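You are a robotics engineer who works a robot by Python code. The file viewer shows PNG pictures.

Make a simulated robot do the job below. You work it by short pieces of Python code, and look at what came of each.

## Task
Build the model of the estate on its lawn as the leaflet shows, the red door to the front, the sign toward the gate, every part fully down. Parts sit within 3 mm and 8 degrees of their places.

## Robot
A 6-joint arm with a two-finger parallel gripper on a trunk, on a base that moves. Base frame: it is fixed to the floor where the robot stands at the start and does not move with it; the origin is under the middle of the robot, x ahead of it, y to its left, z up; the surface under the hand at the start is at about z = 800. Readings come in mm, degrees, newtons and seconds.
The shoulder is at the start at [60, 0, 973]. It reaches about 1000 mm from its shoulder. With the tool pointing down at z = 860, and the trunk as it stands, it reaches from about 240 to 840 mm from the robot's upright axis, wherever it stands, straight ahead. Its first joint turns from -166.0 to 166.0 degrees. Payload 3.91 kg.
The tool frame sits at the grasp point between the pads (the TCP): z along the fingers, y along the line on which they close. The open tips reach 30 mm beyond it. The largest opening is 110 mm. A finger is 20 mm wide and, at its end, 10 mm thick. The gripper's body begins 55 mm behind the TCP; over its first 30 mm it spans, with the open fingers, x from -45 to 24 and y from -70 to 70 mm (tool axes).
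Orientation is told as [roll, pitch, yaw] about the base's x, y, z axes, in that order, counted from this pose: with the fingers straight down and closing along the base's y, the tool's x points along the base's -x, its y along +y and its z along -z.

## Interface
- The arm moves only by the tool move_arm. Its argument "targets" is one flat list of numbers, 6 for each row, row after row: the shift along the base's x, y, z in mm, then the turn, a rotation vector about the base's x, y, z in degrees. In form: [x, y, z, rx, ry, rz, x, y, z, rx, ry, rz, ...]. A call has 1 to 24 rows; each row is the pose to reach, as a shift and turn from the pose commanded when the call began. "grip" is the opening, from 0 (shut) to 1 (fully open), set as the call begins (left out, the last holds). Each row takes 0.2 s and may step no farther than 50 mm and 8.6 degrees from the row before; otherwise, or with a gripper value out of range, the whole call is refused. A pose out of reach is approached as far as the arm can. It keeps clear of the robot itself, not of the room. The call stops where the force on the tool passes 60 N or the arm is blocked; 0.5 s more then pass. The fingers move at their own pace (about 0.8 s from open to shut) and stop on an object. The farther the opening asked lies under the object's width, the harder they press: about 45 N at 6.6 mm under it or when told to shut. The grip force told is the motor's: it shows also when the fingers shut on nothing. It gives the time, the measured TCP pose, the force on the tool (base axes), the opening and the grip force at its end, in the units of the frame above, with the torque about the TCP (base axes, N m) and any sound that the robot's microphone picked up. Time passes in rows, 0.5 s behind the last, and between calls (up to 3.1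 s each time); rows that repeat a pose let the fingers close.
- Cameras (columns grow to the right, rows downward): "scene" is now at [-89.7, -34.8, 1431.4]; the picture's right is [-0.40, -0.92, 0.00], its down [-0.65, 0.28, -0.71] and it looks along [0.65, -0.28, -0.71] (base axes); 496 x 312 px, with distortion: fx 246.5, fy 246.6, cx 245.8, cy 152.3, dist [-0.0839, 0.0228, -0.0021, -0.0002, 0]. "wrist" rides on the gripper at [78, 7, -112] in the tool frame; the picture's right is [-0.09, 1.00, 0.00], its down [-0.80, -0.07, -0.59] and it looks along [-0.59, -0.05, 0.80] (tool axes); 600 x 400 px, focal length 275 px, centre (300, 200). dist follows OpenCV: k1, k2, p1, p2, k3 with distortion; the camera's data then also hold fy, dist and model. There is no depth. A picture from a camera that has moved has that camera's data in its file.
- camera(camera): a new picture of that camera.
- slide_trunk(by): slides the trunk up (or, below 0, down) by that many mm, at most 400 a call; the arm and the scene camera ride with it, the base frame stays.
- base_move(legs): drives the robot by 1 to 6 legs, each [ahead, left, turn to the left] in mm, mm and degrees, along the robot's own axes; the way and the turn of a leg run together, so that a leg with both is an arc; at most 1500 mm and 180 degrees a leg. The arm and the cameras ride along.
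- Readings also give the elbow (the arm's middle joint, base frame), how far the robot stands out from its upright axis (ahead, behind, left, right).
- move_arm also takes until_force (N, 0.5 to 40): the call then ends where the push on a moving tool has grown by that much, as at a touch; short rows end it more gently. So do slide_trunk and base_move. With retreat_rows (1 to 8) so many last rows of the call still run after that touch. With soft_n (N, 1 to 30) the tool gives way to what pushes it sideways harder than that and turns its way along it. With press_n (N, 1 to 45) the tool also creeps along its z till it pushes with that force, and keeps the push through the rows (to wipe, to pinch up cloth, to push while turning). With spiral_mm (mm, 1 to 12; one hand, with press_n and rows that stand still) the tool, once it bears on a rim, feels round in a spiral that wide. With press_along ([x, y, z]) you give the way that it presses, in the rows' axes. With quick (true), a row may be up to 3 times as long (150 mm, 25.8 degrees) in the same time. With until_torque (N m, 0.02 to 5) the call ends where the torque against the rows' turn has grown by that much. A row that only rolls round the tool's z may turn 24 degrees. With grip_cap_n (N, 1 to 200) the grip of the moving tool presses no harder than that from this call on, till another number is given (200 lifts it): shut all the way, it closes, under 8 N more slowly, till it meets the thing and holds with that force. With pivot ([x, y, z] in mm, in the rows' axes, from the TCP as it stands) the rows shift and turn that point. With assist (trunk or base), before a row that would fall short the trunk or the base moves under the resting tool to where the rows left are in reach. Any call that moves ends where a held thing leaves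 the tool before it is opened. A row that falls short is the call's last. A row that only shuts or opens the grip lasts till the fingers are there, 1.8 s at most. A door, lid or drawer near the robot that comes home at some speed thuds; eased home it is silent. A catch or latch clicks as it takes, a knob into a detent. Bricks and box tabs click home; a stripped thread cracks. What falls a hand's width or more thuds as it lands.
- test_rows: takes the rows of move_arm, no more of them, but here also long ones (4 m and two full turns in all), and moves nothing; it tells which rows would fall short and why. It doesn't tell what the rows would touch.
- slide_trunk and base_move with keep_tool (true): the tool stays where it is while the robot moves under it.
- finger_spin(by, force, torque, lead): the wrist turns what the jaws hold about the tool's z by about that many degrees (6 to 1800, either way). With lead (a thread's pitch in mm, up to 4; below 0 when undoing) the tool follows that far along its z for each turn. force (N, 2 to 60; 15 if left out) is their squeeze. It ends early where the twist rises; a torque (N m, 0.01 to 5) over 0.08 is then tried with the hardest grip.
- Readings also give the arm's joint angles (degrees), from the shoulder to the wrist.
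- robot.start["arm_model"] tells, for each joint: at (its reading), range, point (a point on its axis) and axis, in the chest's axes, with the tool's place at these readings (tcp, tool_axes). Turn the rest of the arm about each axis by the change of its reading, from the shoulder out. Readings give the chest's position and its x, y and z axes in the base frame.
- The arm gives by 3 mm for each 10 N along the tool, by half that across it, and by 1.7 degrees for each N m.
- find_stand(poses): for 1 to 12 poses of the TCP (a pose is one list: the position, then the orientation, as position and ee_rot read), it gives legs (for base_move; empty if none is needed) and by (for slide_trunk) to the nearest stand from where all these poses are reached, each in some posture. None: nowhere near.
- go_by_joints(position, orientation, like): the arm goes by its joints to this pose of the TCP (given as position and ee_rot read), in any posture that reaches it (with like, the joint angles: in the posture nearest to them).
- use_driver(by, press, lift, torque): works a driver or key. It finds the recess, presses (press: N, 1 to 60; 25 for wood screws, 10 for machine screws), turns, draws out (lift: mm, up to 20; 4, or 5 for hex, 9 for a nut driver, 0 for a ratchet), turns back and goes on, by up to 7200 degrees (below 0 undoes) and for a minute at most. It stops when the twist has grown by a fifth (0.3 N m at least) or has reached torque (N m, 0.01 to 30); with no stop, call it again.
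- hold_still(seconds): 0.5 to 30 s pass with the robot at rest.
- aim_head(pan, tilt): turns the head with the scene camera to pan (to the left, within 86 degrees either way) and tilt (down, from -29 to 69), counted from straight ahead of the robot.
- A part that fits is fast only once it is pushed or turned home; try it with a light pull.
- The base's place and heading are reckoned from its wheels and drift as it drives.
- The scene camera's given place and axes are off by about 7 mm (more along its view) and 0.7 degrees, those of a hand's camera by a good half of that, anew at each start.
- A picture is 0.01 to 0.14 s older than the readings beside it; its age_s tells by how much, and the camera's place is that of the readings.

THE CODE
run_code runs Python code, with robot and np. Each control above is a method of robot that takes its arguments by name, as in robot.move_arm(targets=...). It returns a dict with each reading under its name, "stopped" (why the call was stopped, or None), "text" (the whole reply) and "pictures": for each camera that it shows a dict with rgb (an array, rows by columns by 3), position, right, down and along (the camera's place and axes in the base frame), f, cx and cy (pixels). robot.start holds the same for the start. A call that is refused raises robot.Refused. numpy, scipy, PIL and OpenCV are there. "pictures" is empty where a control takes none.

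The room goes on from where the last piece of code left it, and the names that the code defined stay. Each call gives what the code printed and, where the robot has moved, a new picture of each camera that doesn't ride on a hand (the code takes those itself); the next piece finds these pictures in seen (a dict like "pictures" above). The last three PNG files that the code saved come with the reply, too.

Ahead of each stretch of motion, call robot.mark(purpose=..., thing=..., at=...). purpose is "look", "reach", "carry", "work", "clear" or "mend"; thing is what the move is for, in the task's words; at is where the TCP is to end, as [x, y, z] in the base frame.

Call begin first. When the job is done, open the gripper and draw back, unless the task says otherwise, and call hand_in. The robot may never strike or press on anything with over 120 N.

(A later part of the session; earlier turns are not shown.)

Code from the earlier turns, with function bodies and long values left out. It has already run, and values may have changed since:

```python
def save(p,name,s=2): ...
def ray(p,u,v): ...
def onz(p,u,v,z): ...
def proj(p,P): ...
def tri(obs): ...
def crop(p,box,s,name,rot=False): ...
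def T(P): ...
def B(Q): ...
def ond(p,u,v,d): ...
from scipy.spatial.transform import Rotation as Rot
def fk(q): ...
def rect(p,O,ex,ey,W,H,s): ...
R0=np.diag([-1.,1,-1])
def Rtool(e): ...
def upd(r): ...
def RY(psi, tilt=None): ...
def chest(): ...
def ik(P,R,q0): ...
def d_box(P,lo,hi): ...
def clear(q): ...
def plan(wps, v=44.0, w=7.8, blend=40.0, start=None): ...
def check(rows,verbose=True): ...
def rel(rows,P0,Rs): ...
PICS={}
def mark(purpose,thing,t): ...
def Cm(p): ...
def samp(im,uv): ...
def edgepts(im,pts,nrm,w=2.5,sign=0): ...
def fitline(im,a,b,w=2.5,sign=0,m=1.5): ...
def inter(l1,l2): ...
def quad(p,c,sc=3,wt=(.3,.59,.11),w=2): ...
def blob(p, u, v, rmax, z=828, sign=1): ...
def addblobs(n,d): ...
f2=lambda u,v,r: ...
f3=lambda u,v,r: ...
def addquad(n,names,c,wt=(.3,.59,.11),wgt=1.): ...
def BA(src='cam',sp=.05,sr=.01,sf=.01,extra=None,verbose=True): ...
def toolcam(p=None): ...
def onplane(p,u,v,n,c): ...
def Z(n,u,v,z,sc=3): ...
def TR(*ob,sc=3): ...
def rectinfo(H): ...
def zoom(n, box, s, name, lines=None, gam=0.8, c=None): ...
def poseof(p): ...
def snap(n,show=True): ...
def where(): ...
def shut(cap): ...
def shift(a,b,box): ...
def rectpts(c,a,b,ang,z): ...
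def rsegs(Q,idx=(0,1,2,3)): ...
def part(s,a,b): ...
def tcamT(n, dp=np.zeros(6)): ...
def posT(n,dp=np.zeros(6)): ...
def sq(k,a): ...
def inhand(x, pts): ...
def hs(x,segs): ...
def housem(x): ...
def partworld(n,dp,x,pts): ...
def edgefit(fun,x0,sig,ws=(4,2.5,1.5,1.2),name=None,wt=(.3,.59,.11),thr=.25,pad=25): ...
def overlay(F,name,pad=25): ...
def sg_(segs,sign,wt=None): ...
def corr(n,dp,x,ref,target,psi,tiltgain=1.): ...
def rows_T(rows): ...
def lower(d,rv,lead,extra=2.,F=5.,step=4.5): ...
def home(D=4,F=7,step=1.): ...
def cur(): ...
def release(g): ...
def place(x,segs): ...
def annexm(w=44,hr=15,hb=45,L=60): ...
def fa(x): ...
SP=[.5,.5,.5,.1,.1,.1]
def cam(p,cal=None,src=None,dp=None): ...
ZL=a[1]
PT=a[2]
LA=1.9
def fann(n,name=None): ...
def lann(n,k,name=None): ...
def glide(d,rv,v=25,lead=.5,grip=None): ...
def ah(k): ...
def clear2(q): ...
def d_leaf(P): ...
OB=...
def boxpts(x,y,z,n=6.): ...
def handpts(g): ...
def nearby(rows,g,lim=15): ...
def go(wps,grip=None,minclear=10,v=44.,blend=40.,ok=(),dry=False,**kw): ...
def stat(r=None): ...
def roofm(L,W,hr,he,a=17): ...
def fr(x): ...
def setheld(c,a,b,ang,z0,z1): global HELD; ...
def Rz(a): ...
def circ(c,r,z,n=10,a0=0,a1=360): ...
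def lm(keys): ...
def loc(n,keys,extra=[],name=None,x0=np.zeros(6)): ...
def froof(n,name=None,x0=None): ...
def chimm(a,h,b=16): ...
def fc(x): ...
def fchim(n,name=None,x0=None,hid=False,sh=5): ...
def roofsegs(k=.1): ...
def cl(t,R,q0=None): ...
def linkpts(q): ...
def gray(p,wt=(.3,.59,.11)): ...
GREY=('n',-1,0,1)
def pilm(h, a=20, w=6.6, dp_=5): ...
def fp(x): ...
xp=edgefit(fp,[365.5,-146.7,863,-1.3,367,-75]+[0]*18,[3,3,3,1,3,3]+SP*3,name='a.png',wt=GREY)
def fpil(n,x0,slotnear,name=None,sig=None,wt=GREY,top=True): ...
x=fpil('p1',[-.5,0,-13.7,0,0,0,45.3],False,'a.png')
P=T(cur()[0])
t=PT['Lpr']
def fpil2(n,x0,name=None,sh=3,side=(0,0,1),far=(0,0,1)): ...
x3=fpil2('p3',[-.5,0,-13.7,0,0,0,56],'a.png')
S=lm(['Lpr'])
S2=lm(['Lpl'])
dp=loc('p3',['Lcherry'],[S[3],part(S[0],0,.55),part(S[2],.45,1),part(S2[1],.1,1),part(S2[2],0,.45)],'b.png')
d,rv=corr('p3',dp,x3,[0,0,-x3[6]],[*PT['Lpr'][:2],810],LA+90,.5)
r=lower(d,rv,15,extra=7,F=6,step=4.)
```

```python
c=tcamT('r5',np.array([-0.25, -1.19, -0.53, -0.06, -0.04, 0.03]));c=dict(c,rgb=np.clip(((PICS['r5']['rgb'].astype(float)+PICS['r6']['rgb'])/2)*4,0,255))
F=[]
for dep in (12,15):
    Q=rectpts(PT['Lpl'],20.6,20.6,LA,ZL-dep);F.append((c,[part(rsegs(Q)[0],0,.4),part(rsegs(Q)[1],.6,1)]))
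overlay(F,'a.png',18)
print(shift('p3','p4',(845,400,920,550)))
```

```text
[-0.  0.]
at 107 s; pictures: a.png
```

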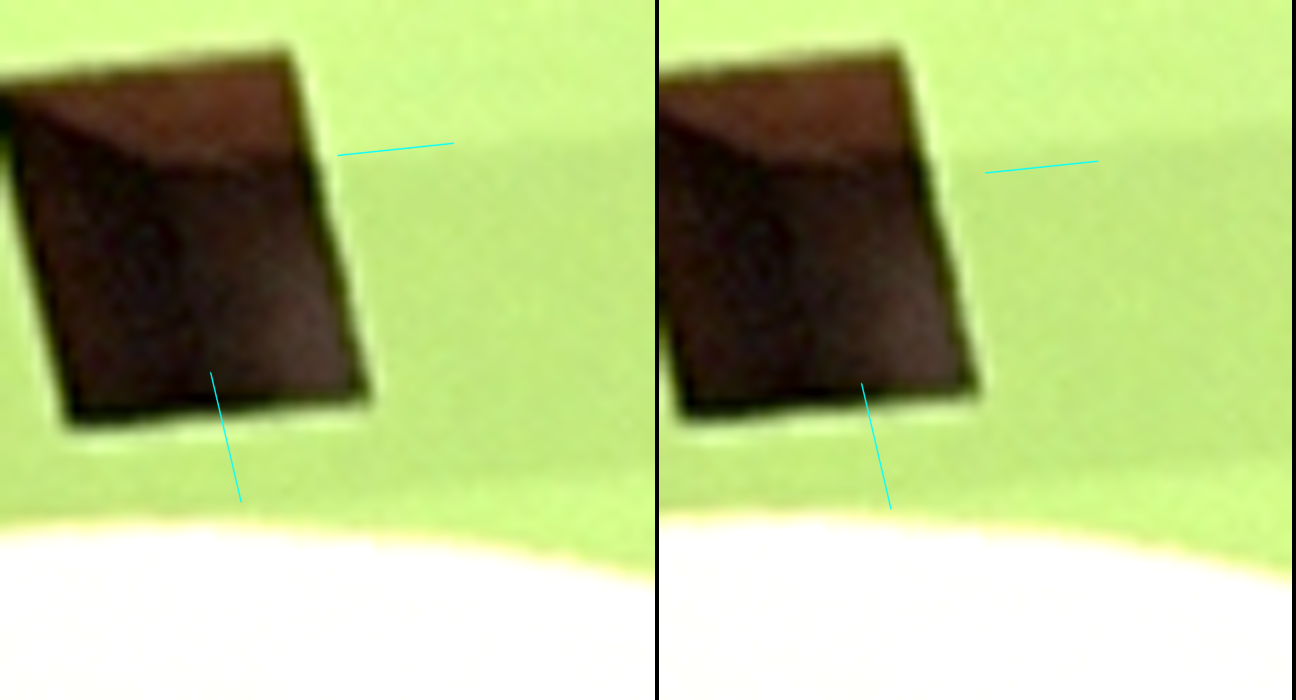

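```python
HELD=None
mark('clear','the first gate pillar',[570,262,940])
release(36);snap('p5',False)
OB['pr']=(570,262.8,10,10,LA,870)
RQ=Rz(-1.4)@RY(90,[17,0,0])
mark('reach','the second gate pillar',[368,-80.5,874.5])
go([([572,262,945],RY(91.9)),([600,60,1000],RY(91,[5,0,0])),([570,-130,1010],RY(90,[12,0,0])),([400,-125,985],RQ),([367.8,-88,920],RQ)],blend=40,grip=38);where()
snap('q0')
```

```text
t 107.5 T [569.7 261.7 884.5] rot [0.0, 0.0, 67.0] psi 91.9 F [1. 0. 0.] tq [0.01, 0.01, 0.01] gap 35.5 gf 0.1 chest z 1119.0
  > mean force: [0.35, -0.43, -0.83]
rows 19 clear 30 ('glgr', 'leaflet', array([570.4, 261.8, 901.7])) ikerr 0.0 jointmargin 29 q [  62.1   43.4    0.   107.2   21.1   41.4 -143.1]
  near {'pr': (8.8, [570.0, 262.0, 902.0])}
t 112.5 T [369.  -87.1 919. ] rot [-0.1, -17.3, 63.6] psi 88.5 F [ 0.7  0.7 -0.9] tq [0.02, 0.0, 0.02] gap 38.5 gf 0.0 chest z 1117.5
  at [368.34, -87.38, 919.25] psi,ry,rx [88.57, -0.52, 17.24]
at 113 s; pictures: scene, q0.png
```

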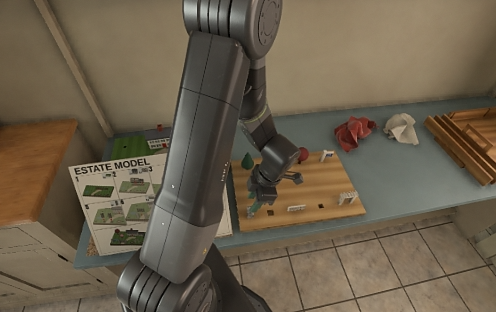

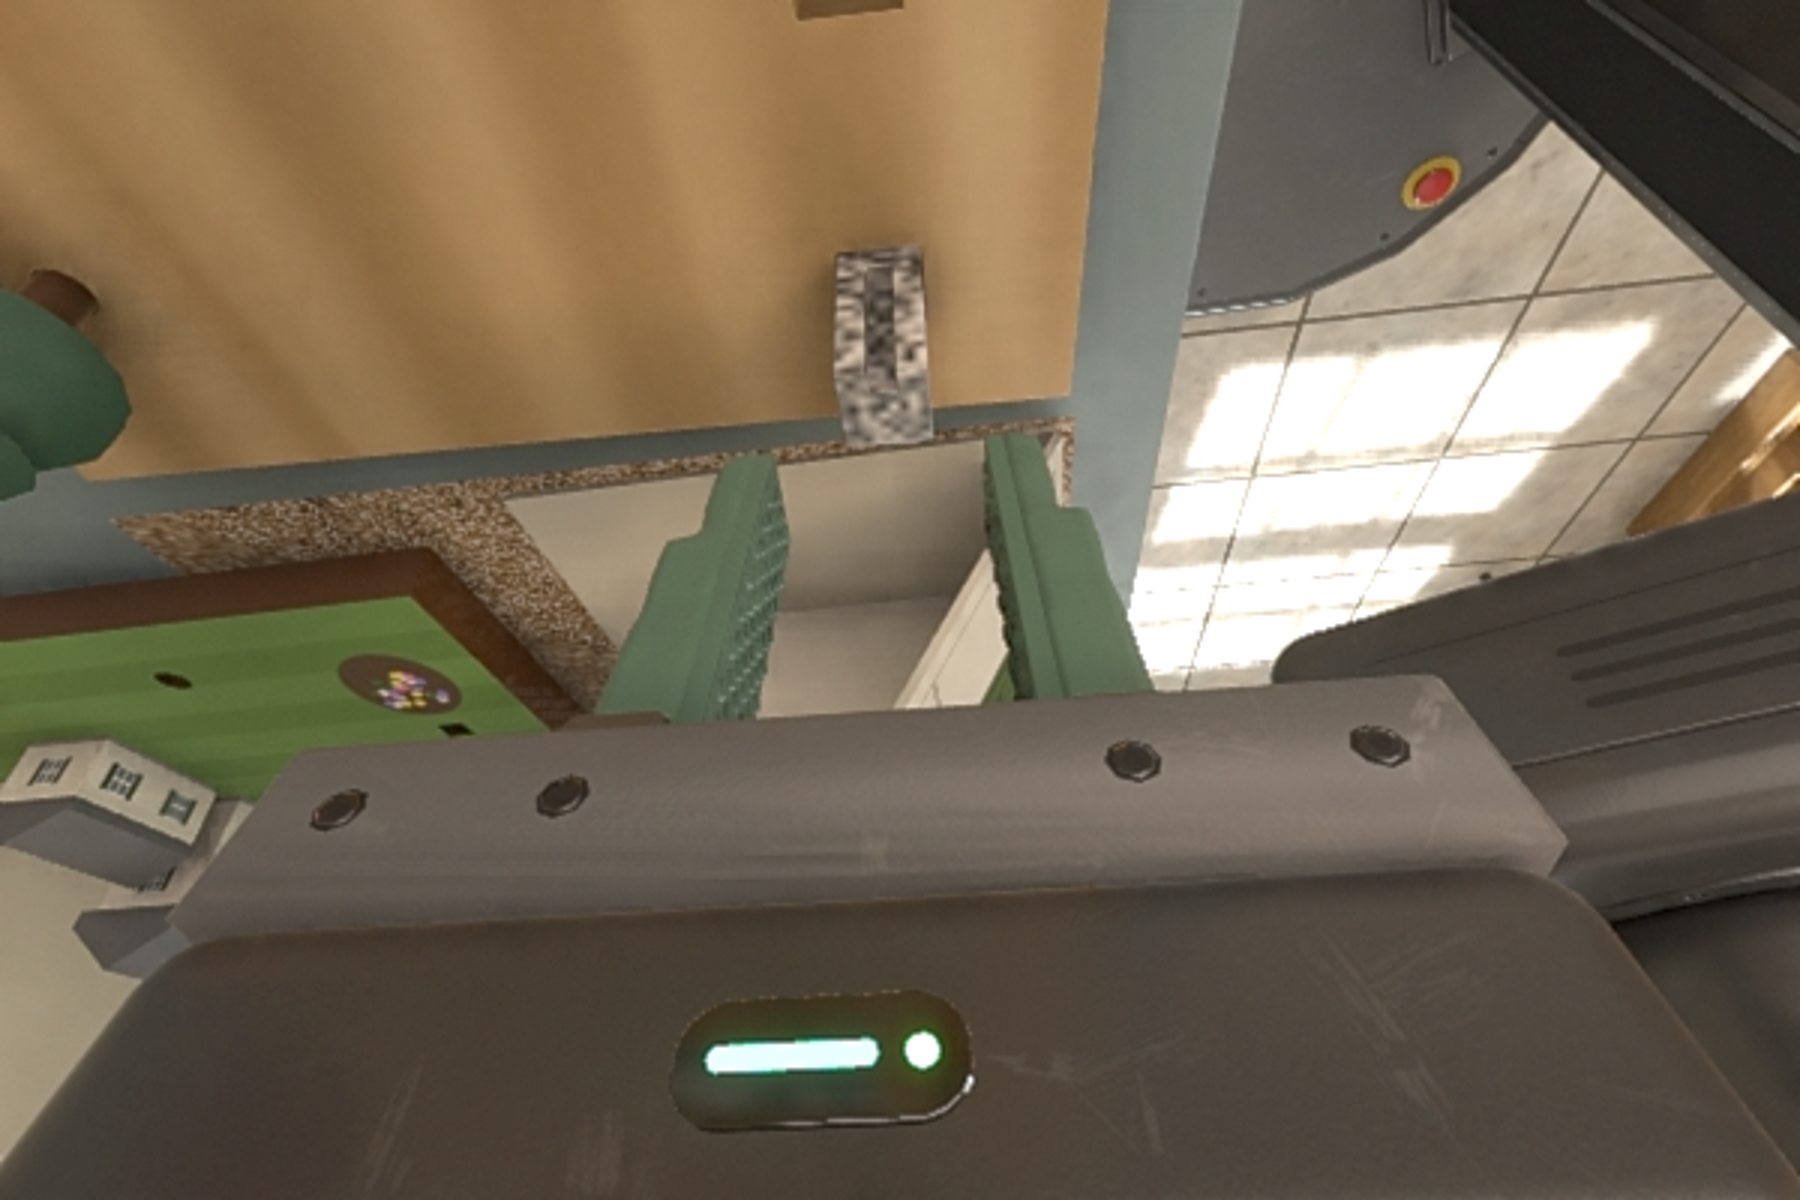

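```python
def fp(x):
    m=pilm(x[2]-816);return [(tcamT('q0'),place(x,[part(m['top'][0],0,.5),part(m['top'][2],.5,1),m['v'][0],m['v'][3],m['bot'][3]]))]
xq=edgefit(fp,[368,-75.1,861.3,-1.4],[1,1,.2,.3],wt=GREY)
print('slot floor',onplane(tcamT('q0'),880/3,268/3,[0,1,0],xq[1]-10))
g=[xq[0]-.2,xq[1]-5.4,874.5]
go([([g[0],g[1]-3,897],RQ),(g,RQ)],v=25,blend=10);where();snap('q1',False)
def fpil3(n,x0,name=None,sh=3,side=(0,0,1),s0=1):
    def m(x):
        a=pilm(x[6]);S=sg_([part(a['v'][3],.45,1),part(a['v'][0][::-1],0,.55)],1,side)+sg_([a['bot'][3]],1,side)+[a['top'][1]]+sg_([a['slot'][0],a['slot'][4]],-1,(1,1,1))
        return place([0,0,0,-90],S)
    return edgefit(lambda x:[(toolcam(n),hs(x,m(x)))],x0,[s0,s0,.5,.4,.3,.5,sh],name=name,ws=(3,2,1.5,1.2))
def guess(n,pos,psi,dp=np.zeros(6)):
    P,R=posT(n,dp);A=R@R0;return [*(A.T@(np.array(pos)-P)),*Rot.from_matrix(A.T@Rz(psi)).as_rotvec(degrees=True)]
x0=guess('q1',xq[:3],xq[3]+90);print(np.round(x0,2))
x1=fpil3('q1',x0+[45.3],'a.png',.5,GREY)
assert abs(x1[1])<1.3
r=shut(25);snap('q2',False)
assert 17<r['finger_gap']<21
del OB['p1'];setheld(xq,10,10,0,804,862)
P=T(cur()[0]);t=PT['Lpl']+[.2,-5.4,0];RQ2=Rz(LA+1.4)@RQ
mark('carry','the second gate pillar',[t[0],t[1],883])
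go([([P[0],P[1],920],RQ),([410,-115,1000],RQ),([560,-100,1020],RQ),([615,40,1010],RQ2),([590,290,985],RQ2),([t[0],t[1],960],RQ2),([t[0],t[1],918],RQ2)],blend=25,ok=('board',));where()
snap('q3')
```

```text
fit [367.88, -75.09, 861.31, -1.38] 
  sd [0.09, 0.22, 0.2, 0.29] 
  res [-0.2, -0.1, 0.0, -0.1, -0.1]
slot floor [367.3 -85.1 822.8]
rows 4 clear 46 ('glgr', 'leaflet', array([367.7, -80.5, 874.5])) ikerr 0.0 jointmargin 26 q [  61.1   50.     0.   107.    24.5   35.3 -146.3]
  near {'p1': (9.1, [368.0, -81.0, 877.0])}
t 113.7 T [366.6 -80.  874. ] rot [0.0, -16.8, 63.6] psi 88.5 F [-0.1 -0.3  0.1] tq [0.0, 0.04, -0.02] gap 38.5 gf 0.1 chest z 1117.5
  at [366.61, -79.99, 874.0] psi,ry,rx [88.58, -0.46, 16.78]
[  1.1  -1.1 -13.6   0.1  16.8   0.1]
fit [1.16, -1.42, -13.39, -0.04, 16.96, 0.11, 45.5] 
  sd [0.26, 0.22, 0.42, 0.35, 0.25, 0.44, 0.34] 
  res [-0.1, -0.1, -0.2, 0.3, 0.3, 0.5]
Traceback (most recent call last):
  File "code45", line 17, in <module>
    assert abs(x1[1])<1.3
           ^^^^^^^^^^^^^^
AssertionError
at 114 s; pictures: scene, a.png
```

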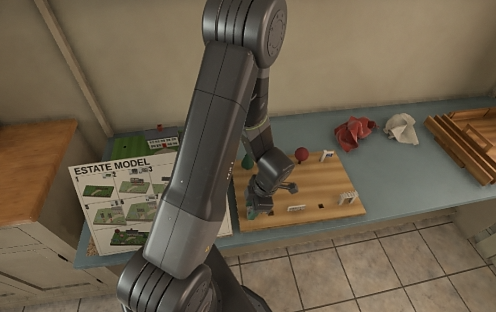

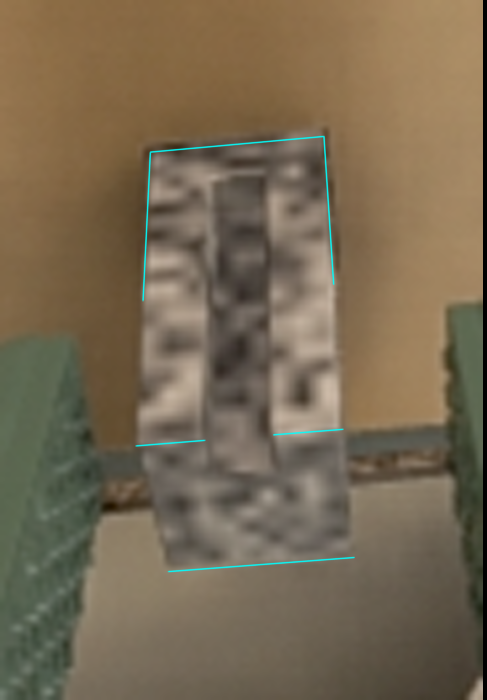

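```python
def shut(cap,dy=0.,dx=0.):
    R=cur()[1];v=R@np.array([-dx,dy,0.]);v[2]=0
    r=upd(robot.move_arm(targets=[float(a) for a in v]+[0,0,0]+([float(a) for a in v]+[0,0,0])*5,grip=0,grip_cap_n=cap));stat();return r
r=shut(25,x1[1]-.1);snap('q2',False)
assert 17<r['finger_gap']<21
del OB['p1'];setheld(xq,10,10,0,804,862)
P=T(cur()[0]);t=PT['Lpl']+[.2,-5.4,0];RQ2=Rz(LA+1.4)@RQ
mark('carry','the second gate pillar',[t[0],t[1],883])
go([([P[0],P[1],920],cur()[1]),([410,-115,1000],RQ),([560,-100,1020],RQ),([615,40,1010],RQ2),([590,290,985],RQ2),([t[0],t[1],960],RQ2),([t[0],t[1],918],RQ2)],blend=25,ok=('board',));where()
snap('q3')
```

```text
t 115.3 T [368.3 -80.7 873.3] rot [0.1, -17.1, 63.5] psi 88.4 F [ 0.9 -0.3  2.6] tq [-0.07, 0.03, 0.01] gap 19.4 gf 22.3 chest z 1117.5
  > mean force: [-0.06, 0.04, 0.87]
rows 21 clear 35 ('glgr', 'leaflet', array([567.9, 329.2, 918. ])) ikerr 0.0 jointmargin 27 q [  0.6  50.1   0.   87.4  25.5  38.7 -87. ]
  near {'board': (0.0, [368.0, -81.0, 882.0])}
t 120.3 T [569.2 331.3 919.7] rot [-0.2, -16.9, 67.2] psi 92.1 F [-0.7  0.1 -0.9] tq [0.01, 0.0, -0.01] gap 19.4 gf 22.1 chest z 1117.5
  at [568.67, 329.84, 919.74] psi,ry,rx [92.02, 0.42, 16.9]
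at 120 s; pictures: scene, q3.png
```

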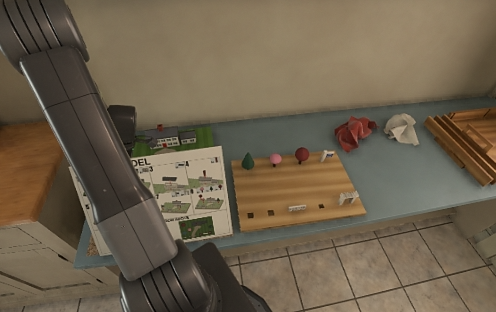

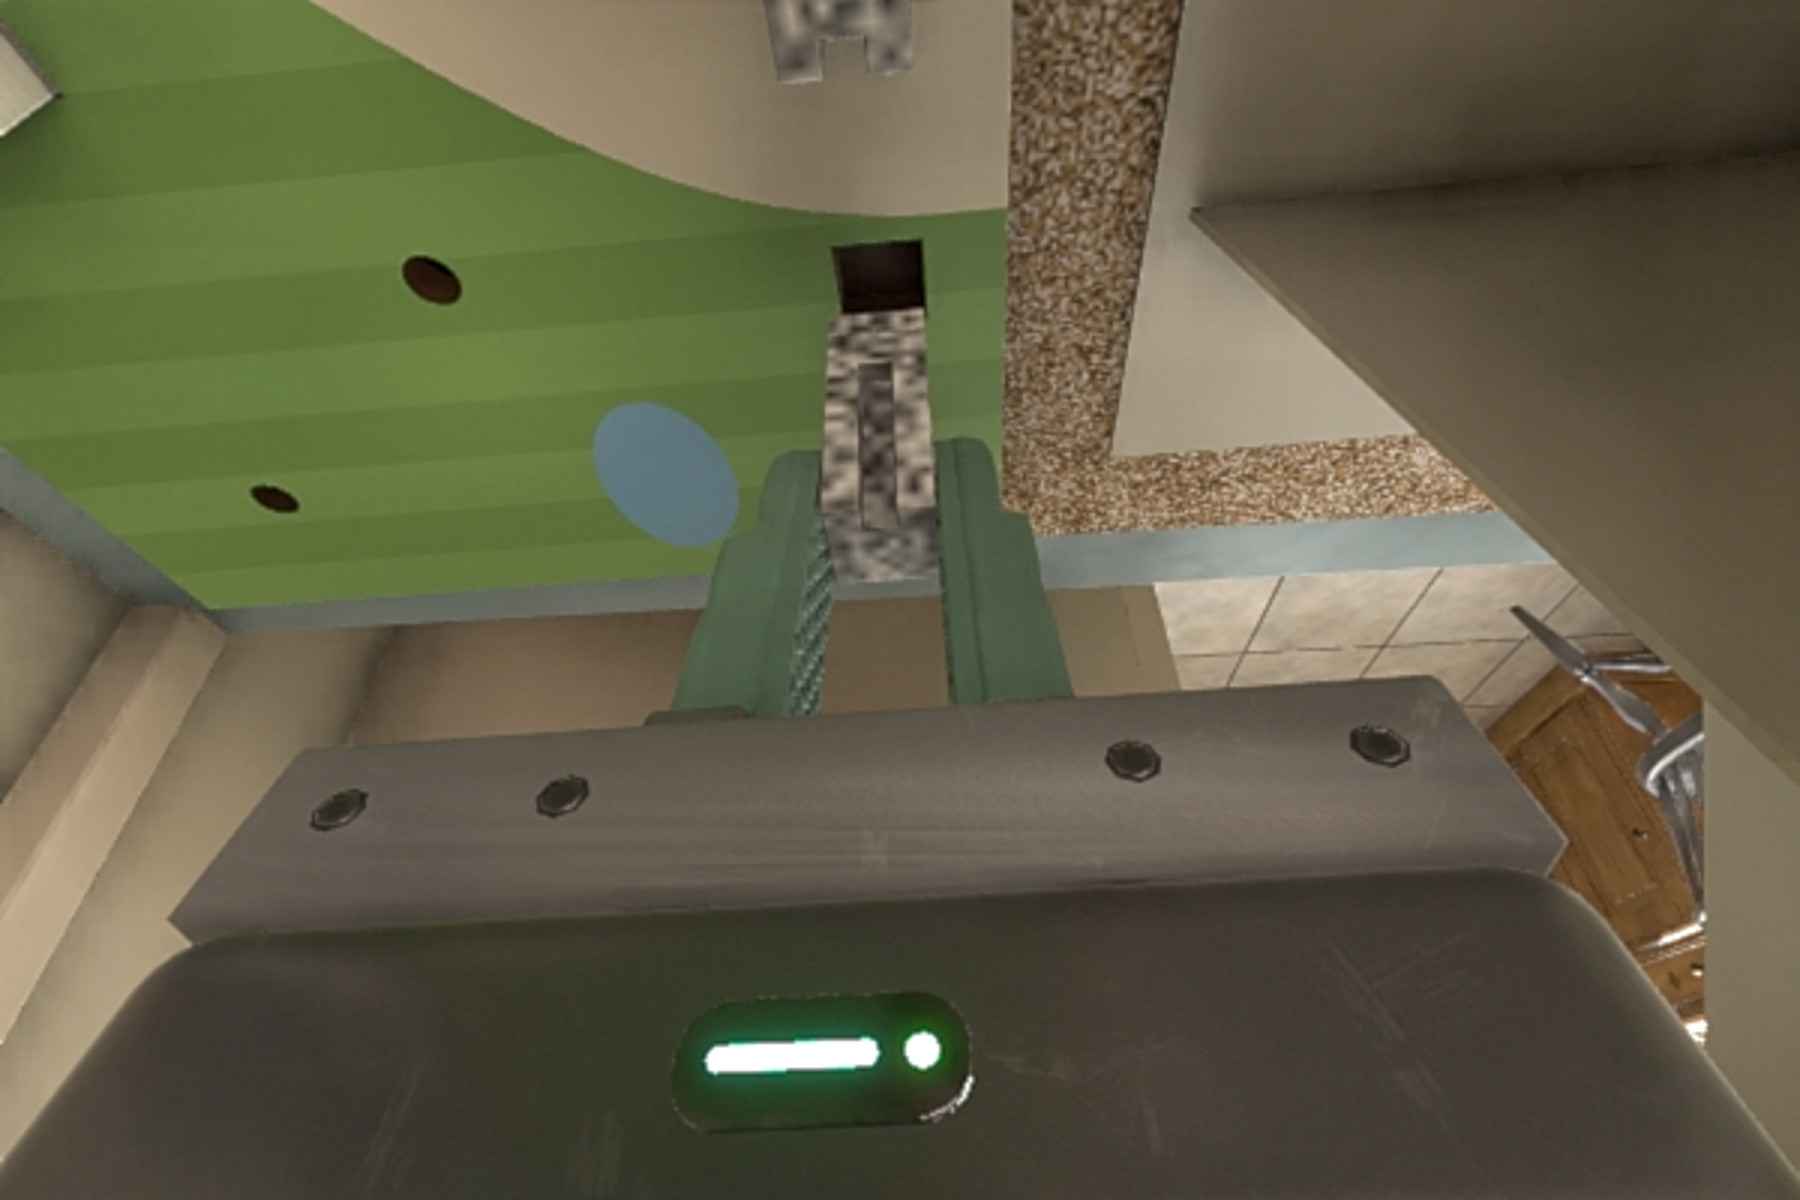

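```python
print(shift('q2','q3',(840,500,925,565)),shift('q2','q3',(840,355,920,420)),shift('q1','q2',(840,355,915,555)))
x3=fpil3('q3',[1.15,0,-13.4,0,17,0,56.3],'a.png',.5,s0=.6)
S=lm(['Lpl'])
dp=loc('q3',['Lcherry','Lmaple'],[S[3],part(S[0],0,.85),part(S[2],.15,1)],'b.png')
d,rv=corr('q3',dp,x3,[0,0,-x3[6]],[*PT['Lpl'][:2],812.5],LA+90,.5)
dpq3=dp
if np.abs(d[:2]).max()<3 and np.abs(rv).max()<1:
    r=lower(d,rv,12,extra=8,F=6,step=4.);snap('q4')
```

```text
[-0.  -0.4] [-0.2 -0.1] [ 3.5 -0.5]
fit [1.07, 0.39, -13.68, 0.17, 16.94, -0.18, 56.09] 
  sd [0.25, 0.26, 0.39, 0.33, 0.23, 0.44, 0.36] 
  res [0.1, 0.1, 0.0, 0.2, -0.1, 0.3]
fit [0.06, -0.15, -0.39, -0.01, 0.02, -0.08] 
  sd [0.16, 0.24, 0.29, 0.1, 0.08, 0.05] 
  res [-0.0, -0.2, -0.3, 0.1, 0.1, -0.2, -0.2, -0.2, -0.0, 0.1, 0.2, -0.1, 0.3, 0.2, 0.3, 0.1, 0.0, 0.1, 0.1, 0.1, -0.0, -0.2, -0.3]
part at [568.18, 334.63, 850.47] shift [-0.53, -0.04, -37.97] turn [0.02, -0.02, 0.08]
t 123.1 T [567.1 330.  883. ] rot [-0.3, -16.8, 67.2] psi 92.1 F [ 0.3 -0.4 -0.1] tq [-0.07, -0.02, 0.04] gap 19.4 gf 21.9 chest z 1117.4
  > stopped in row 11: the force on the tool changed by as much as was asked; the commanded pose now lies on the row's line, as far along as the tool got
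  at [567.69, 329.55, 883.11] psi,ry,rx [92.01, 0.31, 16.79]
at 123 s; pictures: scene, a.png, b.png, q4.png
```

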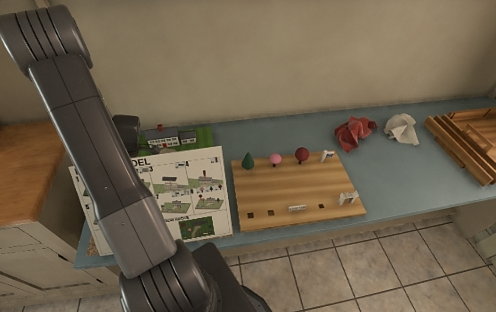

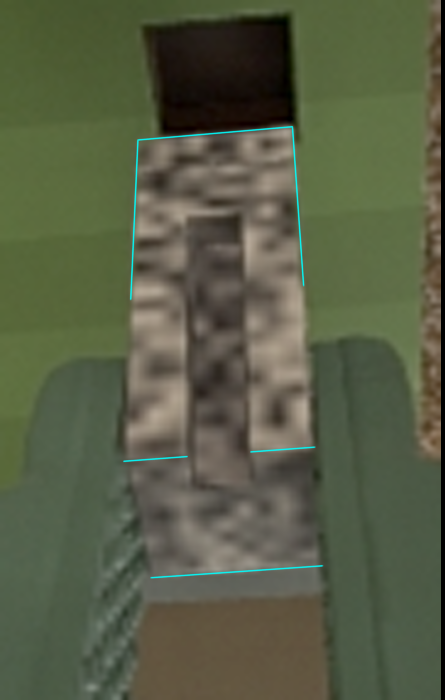

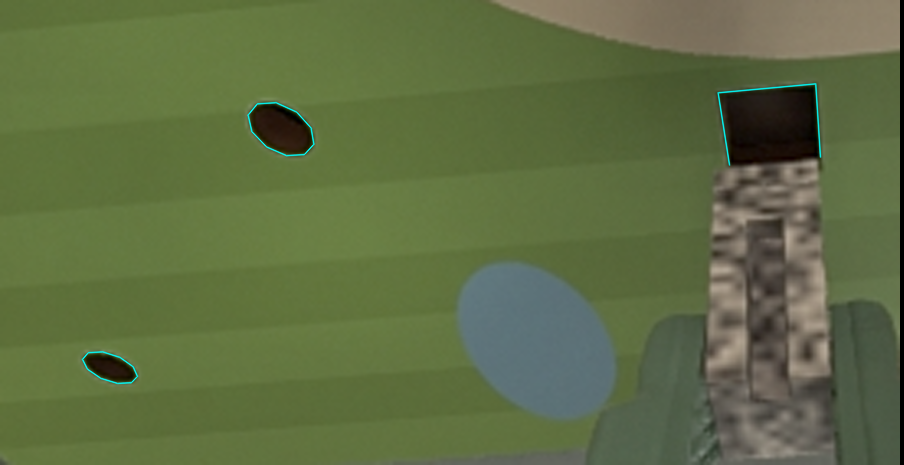

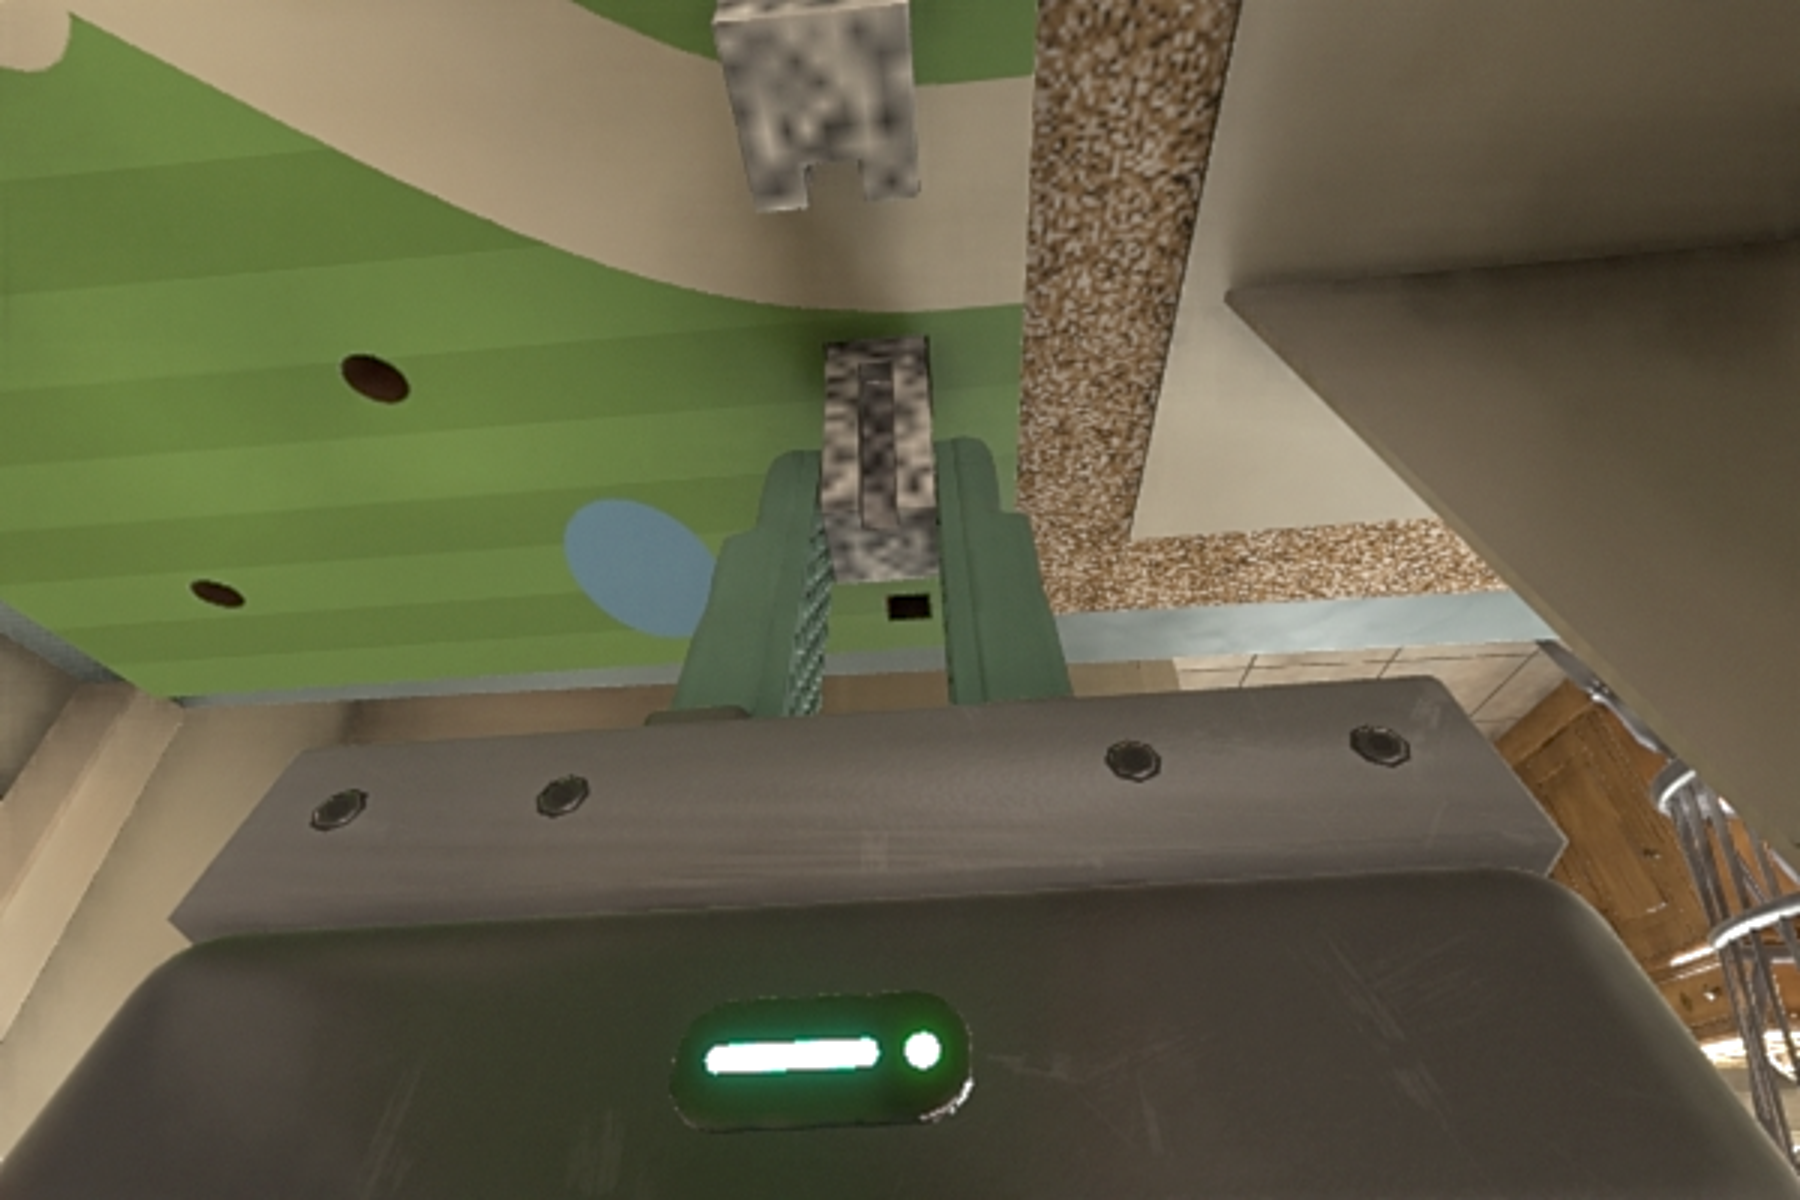

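```python
HELD=None
mark('clear','the second gate pillar',[570,325,945])
release(34);snap('q5',False)
dp=loc('q5',['Lcherry','Lmaple','Lsign'])
x5=fpil3('q5',list(x3[:6])+[45.3],None,1,s0=.6);print('top',partworld('q5',dp,x5,[0,0,0]))
def fp(x):
    m=pilm(45,20,x[4],x[5]);return [(tcamT('q5',dp),place(x,sg_([m['top'][0],m['top'][2]]+m['slot'],1,GREY)))]
xpr=edgefit(fp,[570,262.8,869.6,181.9,6.6,5],[1,1,1,1,.5,.5],name='a.png')
OB['pl']=(567.7,334.6,10,10,LA,870)
print('gate',TR(('b2',1210,213),('r0',190,143),('c0',1127,357)),TR(('b2',1414,215),('r0',393,127),('c0',1351,340),('n0',858,54)))
OB['gate']=(364,-241,3,31,-1.4,842)
mark('reach','the gate',[364,-241,860])
go([([570,325,945],RQ2),([600,60,1000],RY(91,[10,0,0])),([560,-170,1005],RY(90,[4,0,0])),([385,-240,965],RY(88.6)),([364,-241,905],RY(88.6))],blend=40,grip=26);where()
snap('g0')
```

```text
t 124.0 T [567.5 330.  882.5] rot [-0.3, -16.8, 67.2] psi 92.1 F [-0.2 -0.1  0.4] tq [-0.02, 0.02, -0.01] gap 34.7 gf 0.1 chest z 1117.5
  > mean force: [-0.13, -0.54, -0.19]
fit [0.4, 0.36, 0.05, -0.02, 0.04, -0.04] 
  sd [0.16, 0.19, 0.21, 0.08, 0.05, 0.06] 
  res [-0.1, -0.2, -0.2, -0.0, -0.0, -0.3, -0.2, -0.2, 0.1, 0.0, 0.1, 0.1, 0.1, 0.2, 0.1, 0.1, -0.0, 0.1, -0.0, 0.1, -0.1, 0.1, -0.2, 0.0]
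fit [1.44, 0.49, -13.78, 0.25, 16.93, -0.24, 45.14] 
  sd [0.27, 0.21, 0.4, 0.34, 0.27, 0.45, 0.41] 
  res [0.2, 0.1, -0.0, 0.1, 0.3, 0.7]
top [[567.9 335.2 869.9]]
fit [569.28, 263.03, 868.93, 181.99, 6.4, 5.15] 
  sd [0.08, 0.29, 0.54, 0.39, 0.17, 0.11] 
  res [0.0, 0.4, -0.2, -0.0, 0.0, -0.3, 0.2]
gate (array([ 365.6, -264.1,  837.8]), [1.0, 0.8, 0.5]) (array([ 366.9, -205.4,  838.1]), [0.5, 0.2, 0.7, 0.6])
rows 21 clear 29 ('glgr', 'leaflet', array([568.7, 328.3, 900.1])) ikerr 0.0 jointmargin 37 q [  71.4   48.6    0.    98.5    0.1   32.9 -135.1]
  near {'pl': (2.1, [569.0, 328.0, 900.0])}
Traceback (most recent call last):
  File "code48", line 14, in <module>
    go([([570,325,945],RQ2),([600,60,1000],RY(91,[10,0,0])),([560,-170,1005],RY(90,[4,0,0])),([385,-240,965],RY(88.6)),([364,-241,905],RY(88.6))],blend=40,grip=26);where()
    ~~^^^^^^^^^^^^^^^^^^^^^^^^^^^^^^^^^^^^^^^^^^^^^^^^^^^^^^^^^^^^^^^^^^^^^^^^^^^^^^^^^^^^^^^^^^^^^^^^^^^^^^^^^^^^^^^^^^^^^^^^^^^^^^^^^^^^^^^^^^^^^^^^^^^^^^^^^^^^^
  File "code28", line 33, in go
    assert all(x[0]>=3 for k,x in nb.items() if k not in ok),'too near'
           ~~~^^^^^^^^^^^^^^^^^^^^^^^^^^^^^^^^^^^^^^^^^^^^^^
AssertionError: too near
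at 124 s; pictures: scene, a.png
```

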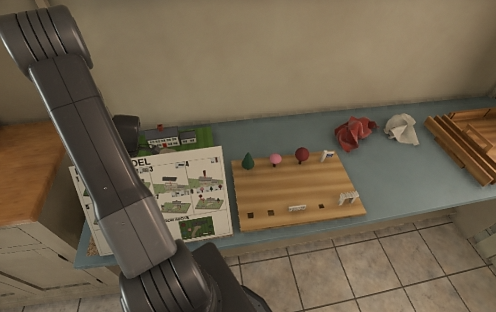

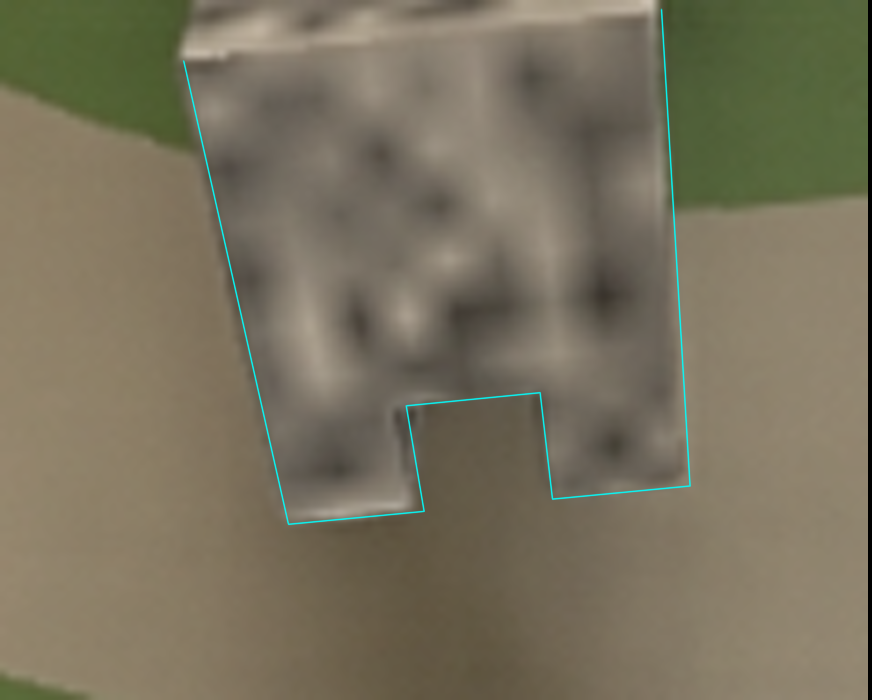

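```python
OB['gate']=(366.2,-234.8,3,30,-1.4,838)
mark('reach','the gate',[365,-235,857])
go([([568,325,945],RQ2),([600,60,1000],RY(91,[10,0,0])),([560,-170,1005],RY(90,[4,0,0])),([385,-235,965],RY(88.6)),([365,-235,895],RY(88.6))],blend=35);where()
snap('g0')
```

```text
rows 22 clear 28 ('glgr', 'leaflet', array([568.1, 328.3, 899.4])) ikerr 0.0 jointmargin 38 q [  70.7   49.6    0.    99.2    0.1   31.2 -134.5]
  near {'pl': (7.0, [568.0, 329.0, 891.0])}
t 129.3 T [ 364.7 -236.   895.9] rot [-0.1, -0.1, 64.0] psi 88.9 F [ 0.1  1.  -0.7] tq [0.01, 0.01, -0.01] gap 34.7 gf 0.1 chest z 1118.3
  at [364.27, -236.13, 895.66] psi,ry,rx [88.86, -0.05, 0.09]
at 129 s; pictures: scene, g0.png
```

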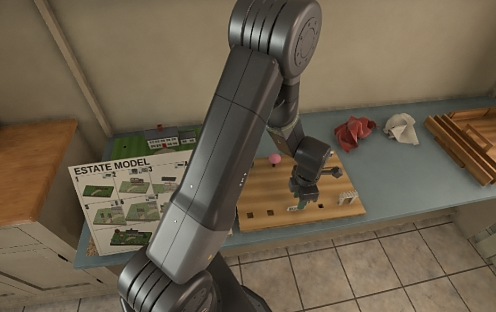

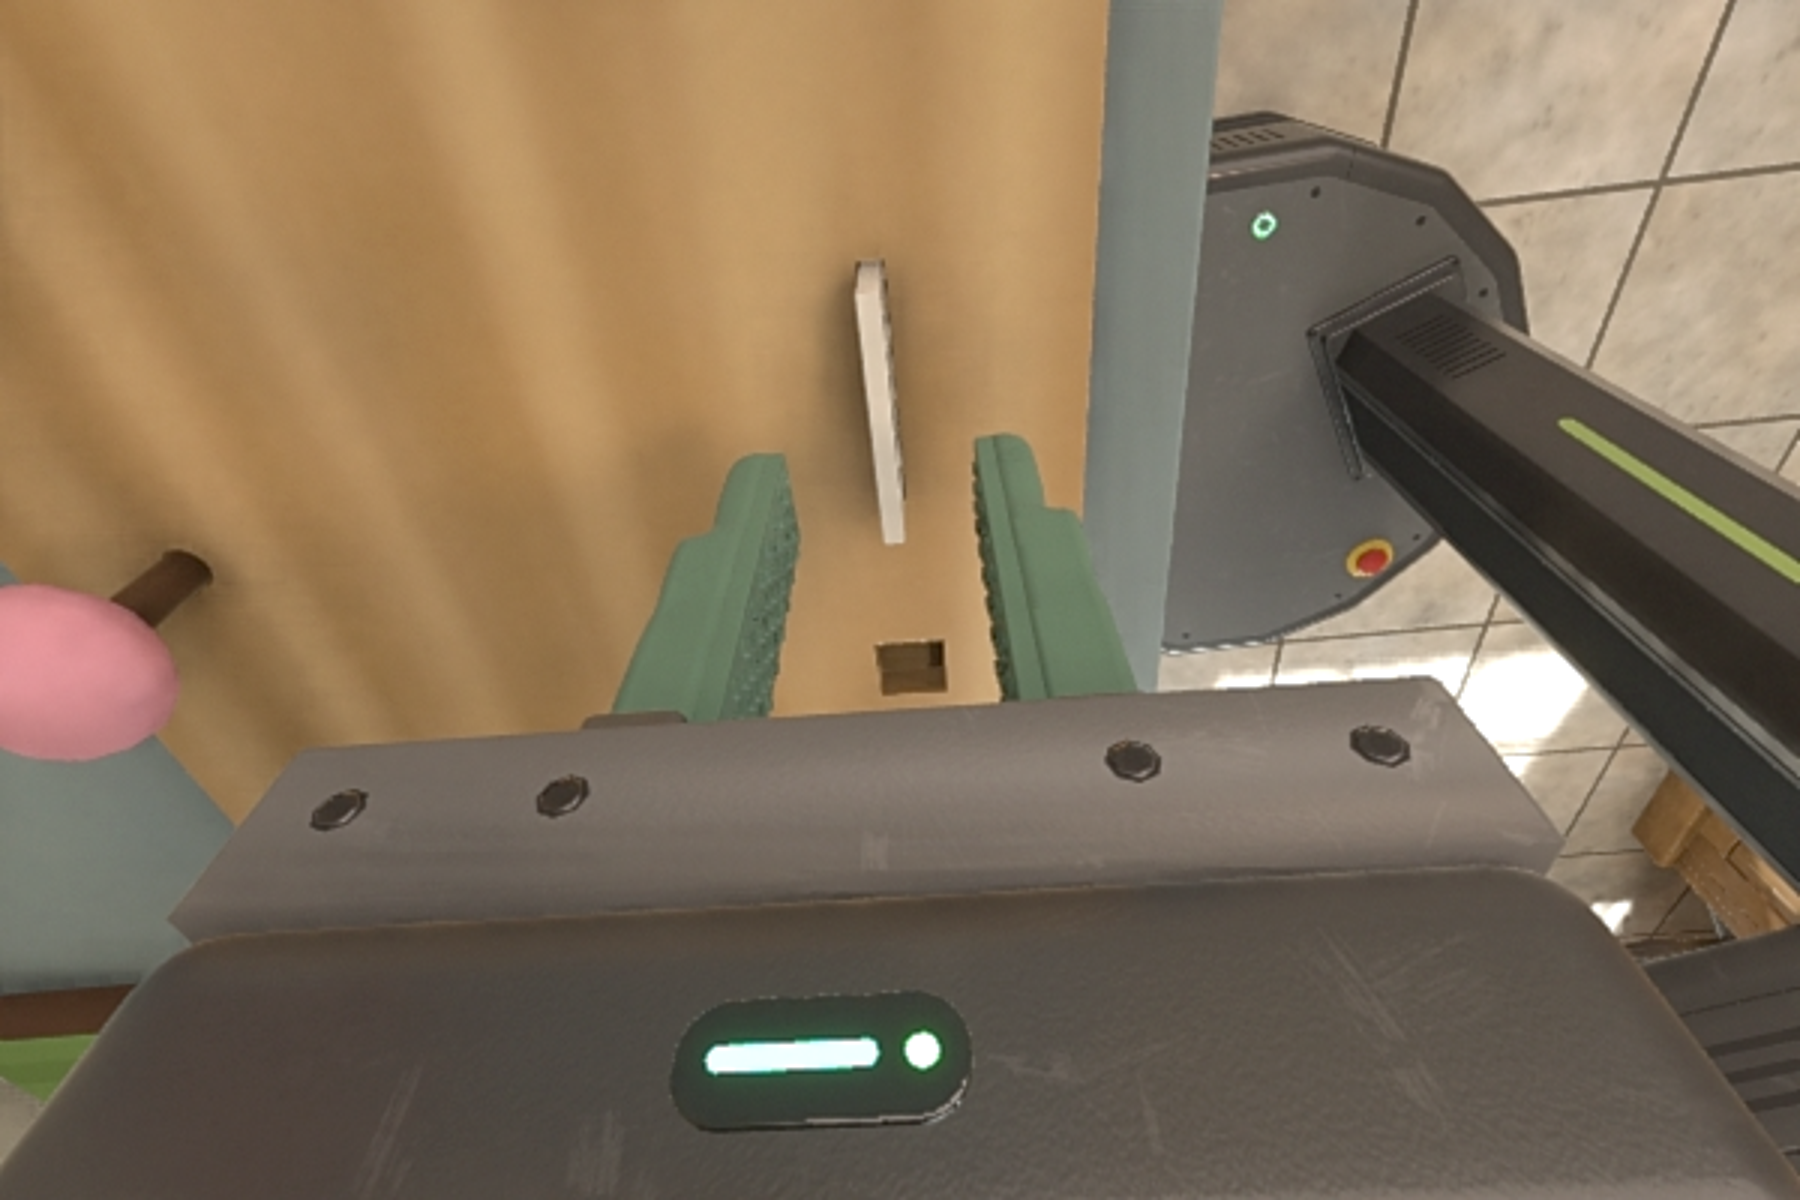

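```python
BL=(0,0,1)
def gatem(t,w,h):
    Q=rectpts((0,0),t,w,0,0);Bq=rectpts((0,0),t,w,0,-h);return dict(top=rsegs(Q),bot=rsegs(Bq),v=[(Q[i],Bq[i]) for i in range(4)])
def fg(x):
    m=gatem(x[4],x[5],x[2]-815.5);t=sg_(m['top'],1,BL)
    return [(tcamT('g0'),place(x,t[:3]+sg_([m['bot'][3]],1,BL))),(tcamT('r0',x[6:12]),place(x,t)),(tcamT('b2',x[12:18]),place(x,t[1:])),(tcamT('c0',x[18:24]),place(x,t[1:3]))]
xg=edgefit(fg,[364,-234.8,838,-1.4,5,60]+[0]*18,[3,3,3,1,1,2]+SP*3,ws=(3,2,1.5,1.2))
OB['gate']=(xg[0],xg[1],2.5,30,-1.4,xg[2])
g=[xg[0],xg[1]+.7,xg[2]+18]
go([([g[0],g[1],g[2]+18],RY(88.6)),(g,RY(88.6))],v=22,blend=10,grip=20);where();snap('g1',False)
def fgate(n,x0,name=None,sh=3,s0=1,bot=True,st=.4):
    def m(x):
        a=gatem(x[7],x[8],x[6]);S=sg_([part(a['top'][0],0,.3),part(a['top'][0],.7,.9),part(a['top'][2],.1,.3),part(a['top'][2],.7,1),a['v'][3],a['v'][0][::-1]]+([a['bot'][3]] if bot else []),1,BL)+[a['top'][3]]
        return place([0,0,0,-90],S)
    return edgefit(lambda x:[(toolcam(n),hs(x,m(x)))],x0,[s0,1,.4,.5,st,.5,sh,.2,.05],name=name,ws=(3,2,1.5,1.2))
x0=guess('g1',xg[:3],xg[3]+90);print(np.round(x0,2))
xg1=fgate('g1',x0+[xg[2]-815.5,xg[4],xg[5]],'a.png',.5)
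```

```text
fit [364.59, -235.03, 837.3, -1.16, 4.94, 59.9, 0.59, -0.17, 0.01, -0.03, -0.04, 0.08, 0.24, -0.14, -0.07, -0.03, -0.03, -0.02, 0.55, -0.37, 0.03, -0.03, -0.04, -0.04] 
  sd [0.11, 0.39, 0.66, 0.21, 0.15, 0.25, 0.36, 0.46, 0.48, 0.09, 0.09, 0.08, 0.31, 0.41, 0.47, 0.09, 0.09, 0.09, 0.32, 0.41, 0.46, 0.09, 0.1, 0.1] 
  res [-0.0, 2.1, -0.2, -1.7, -0.0, 0.1, 0.1, 0.1, -0.1, 0.1, -0.1, -0.1, 0.1]
rows 4 clear 127 ('f0f1', 'leaflet', array([ 364.6, -234.3,  855.3])) ikerr 0.0 jointmargin 38 q [  70.5   54.9    0.    99.    -0.1   26.  -134. ]
  near {'gate': (7.5, [365.0, -234.0, 857.0]), 'board': (9.3, [365.0, -234.0, 855.0])}
t 130.4 T [ 365.6 -234.4  855.9] rot [0.1, -0.4, 63.6] psi 88.5 F [-1.4  1.2  0. ] tq [-0.01, 0.02, 0.0] gap 19.7 gf 0.0 chest z 1118.3
  at [365.8, -234.25, 856.28] psi,ry,rx [88.47, 0.09, 0.34]
[ -0.9   1.1 -19.   -0.1   0.3   0.4]
fit [-1.53, 0.45, -19.03, -0.2, 0.17, 0.29, 21.61, 4.89, 59.9] 
  sd [0.18, 0.07, 0.39, 0.38, 0.34, 0.15, 0.43, 0.09, 0.05] 
  res [-0.0, 0.1, 0.1, 0.0, -0.1, -0.1, 0.1, -0.2]
at 130 s; pictures: scene, a.png
```

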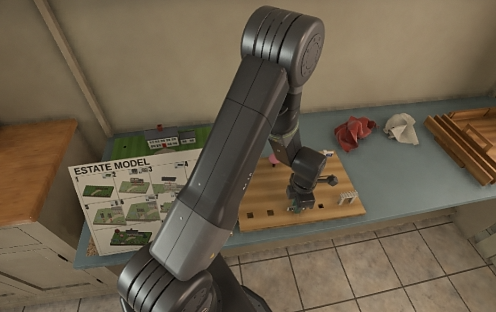

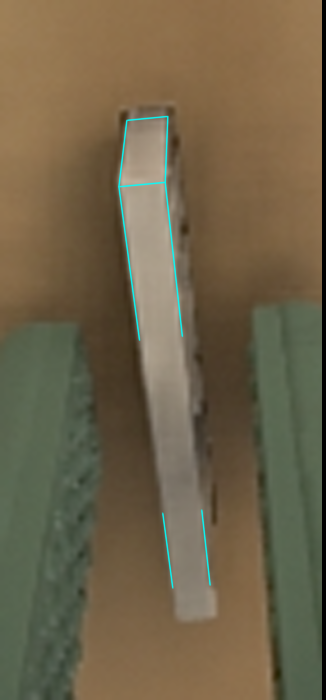

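```python
r=shut(25,xg1[1]-.15);snap('g2',False)
assert 2.5<r['finger_gap']<6.5
del OB['gate'];setheld(xg,2.5,30,-1.2,803,838)
P=T(cur()[0]);GC=(PT['Lpl']+PT['Lpr'])/2;t=GC+[0,1.4,0]
mark('carry','the gate',[t[0],t[1],884])
go([([P[0],P[1],905],cur()[1]),([420,-200,985],RY(89)),([560,-130,1005],RY(90)),([610,40,1000],RY(91)),([585,270,980],RY(91.7)),([t[0],t[1],940],RY(91.7))],blend=25,ok=('board',));where()
snap('g3')
```

```text
t 132.8 T [ 364.6 -232.6  854.8] rot [0.2, -0.1, 63.6] psi 88.5 F [ 0.8 -0.8  2.4] tq [-0.02, 0.02, 0.0] gap 4.1 gf 27.5 chest z 1118.3
  > mean force: [0.51, -0.75, 1.86]
rows 20 clear 42 ('glgr', 'leaflet', array([568.8, 300.1, 940. ])) ikerr 0.0 jointmargin 39 q [ -3.5  47.9   0.   89.6  -0.2  42.5 -63.1]
  near {'board': (0.0, [365.0, -233.0, 863.0])}
t 137.8 T [568.4 300.8 941.6] rot [0.0, 0.0, 66.4] psi 91.3 F [-0.2 -0.7 -0.4] tq [0.01, -0.01, 0.02] gap 4.1 gf 27.5 chest z 1117.1
  at [568.23, 300.24, 941.47] psi,ry,rx [91.39, 0.01, -0.09]
at 138 s; pictures: scene, g3.png
```

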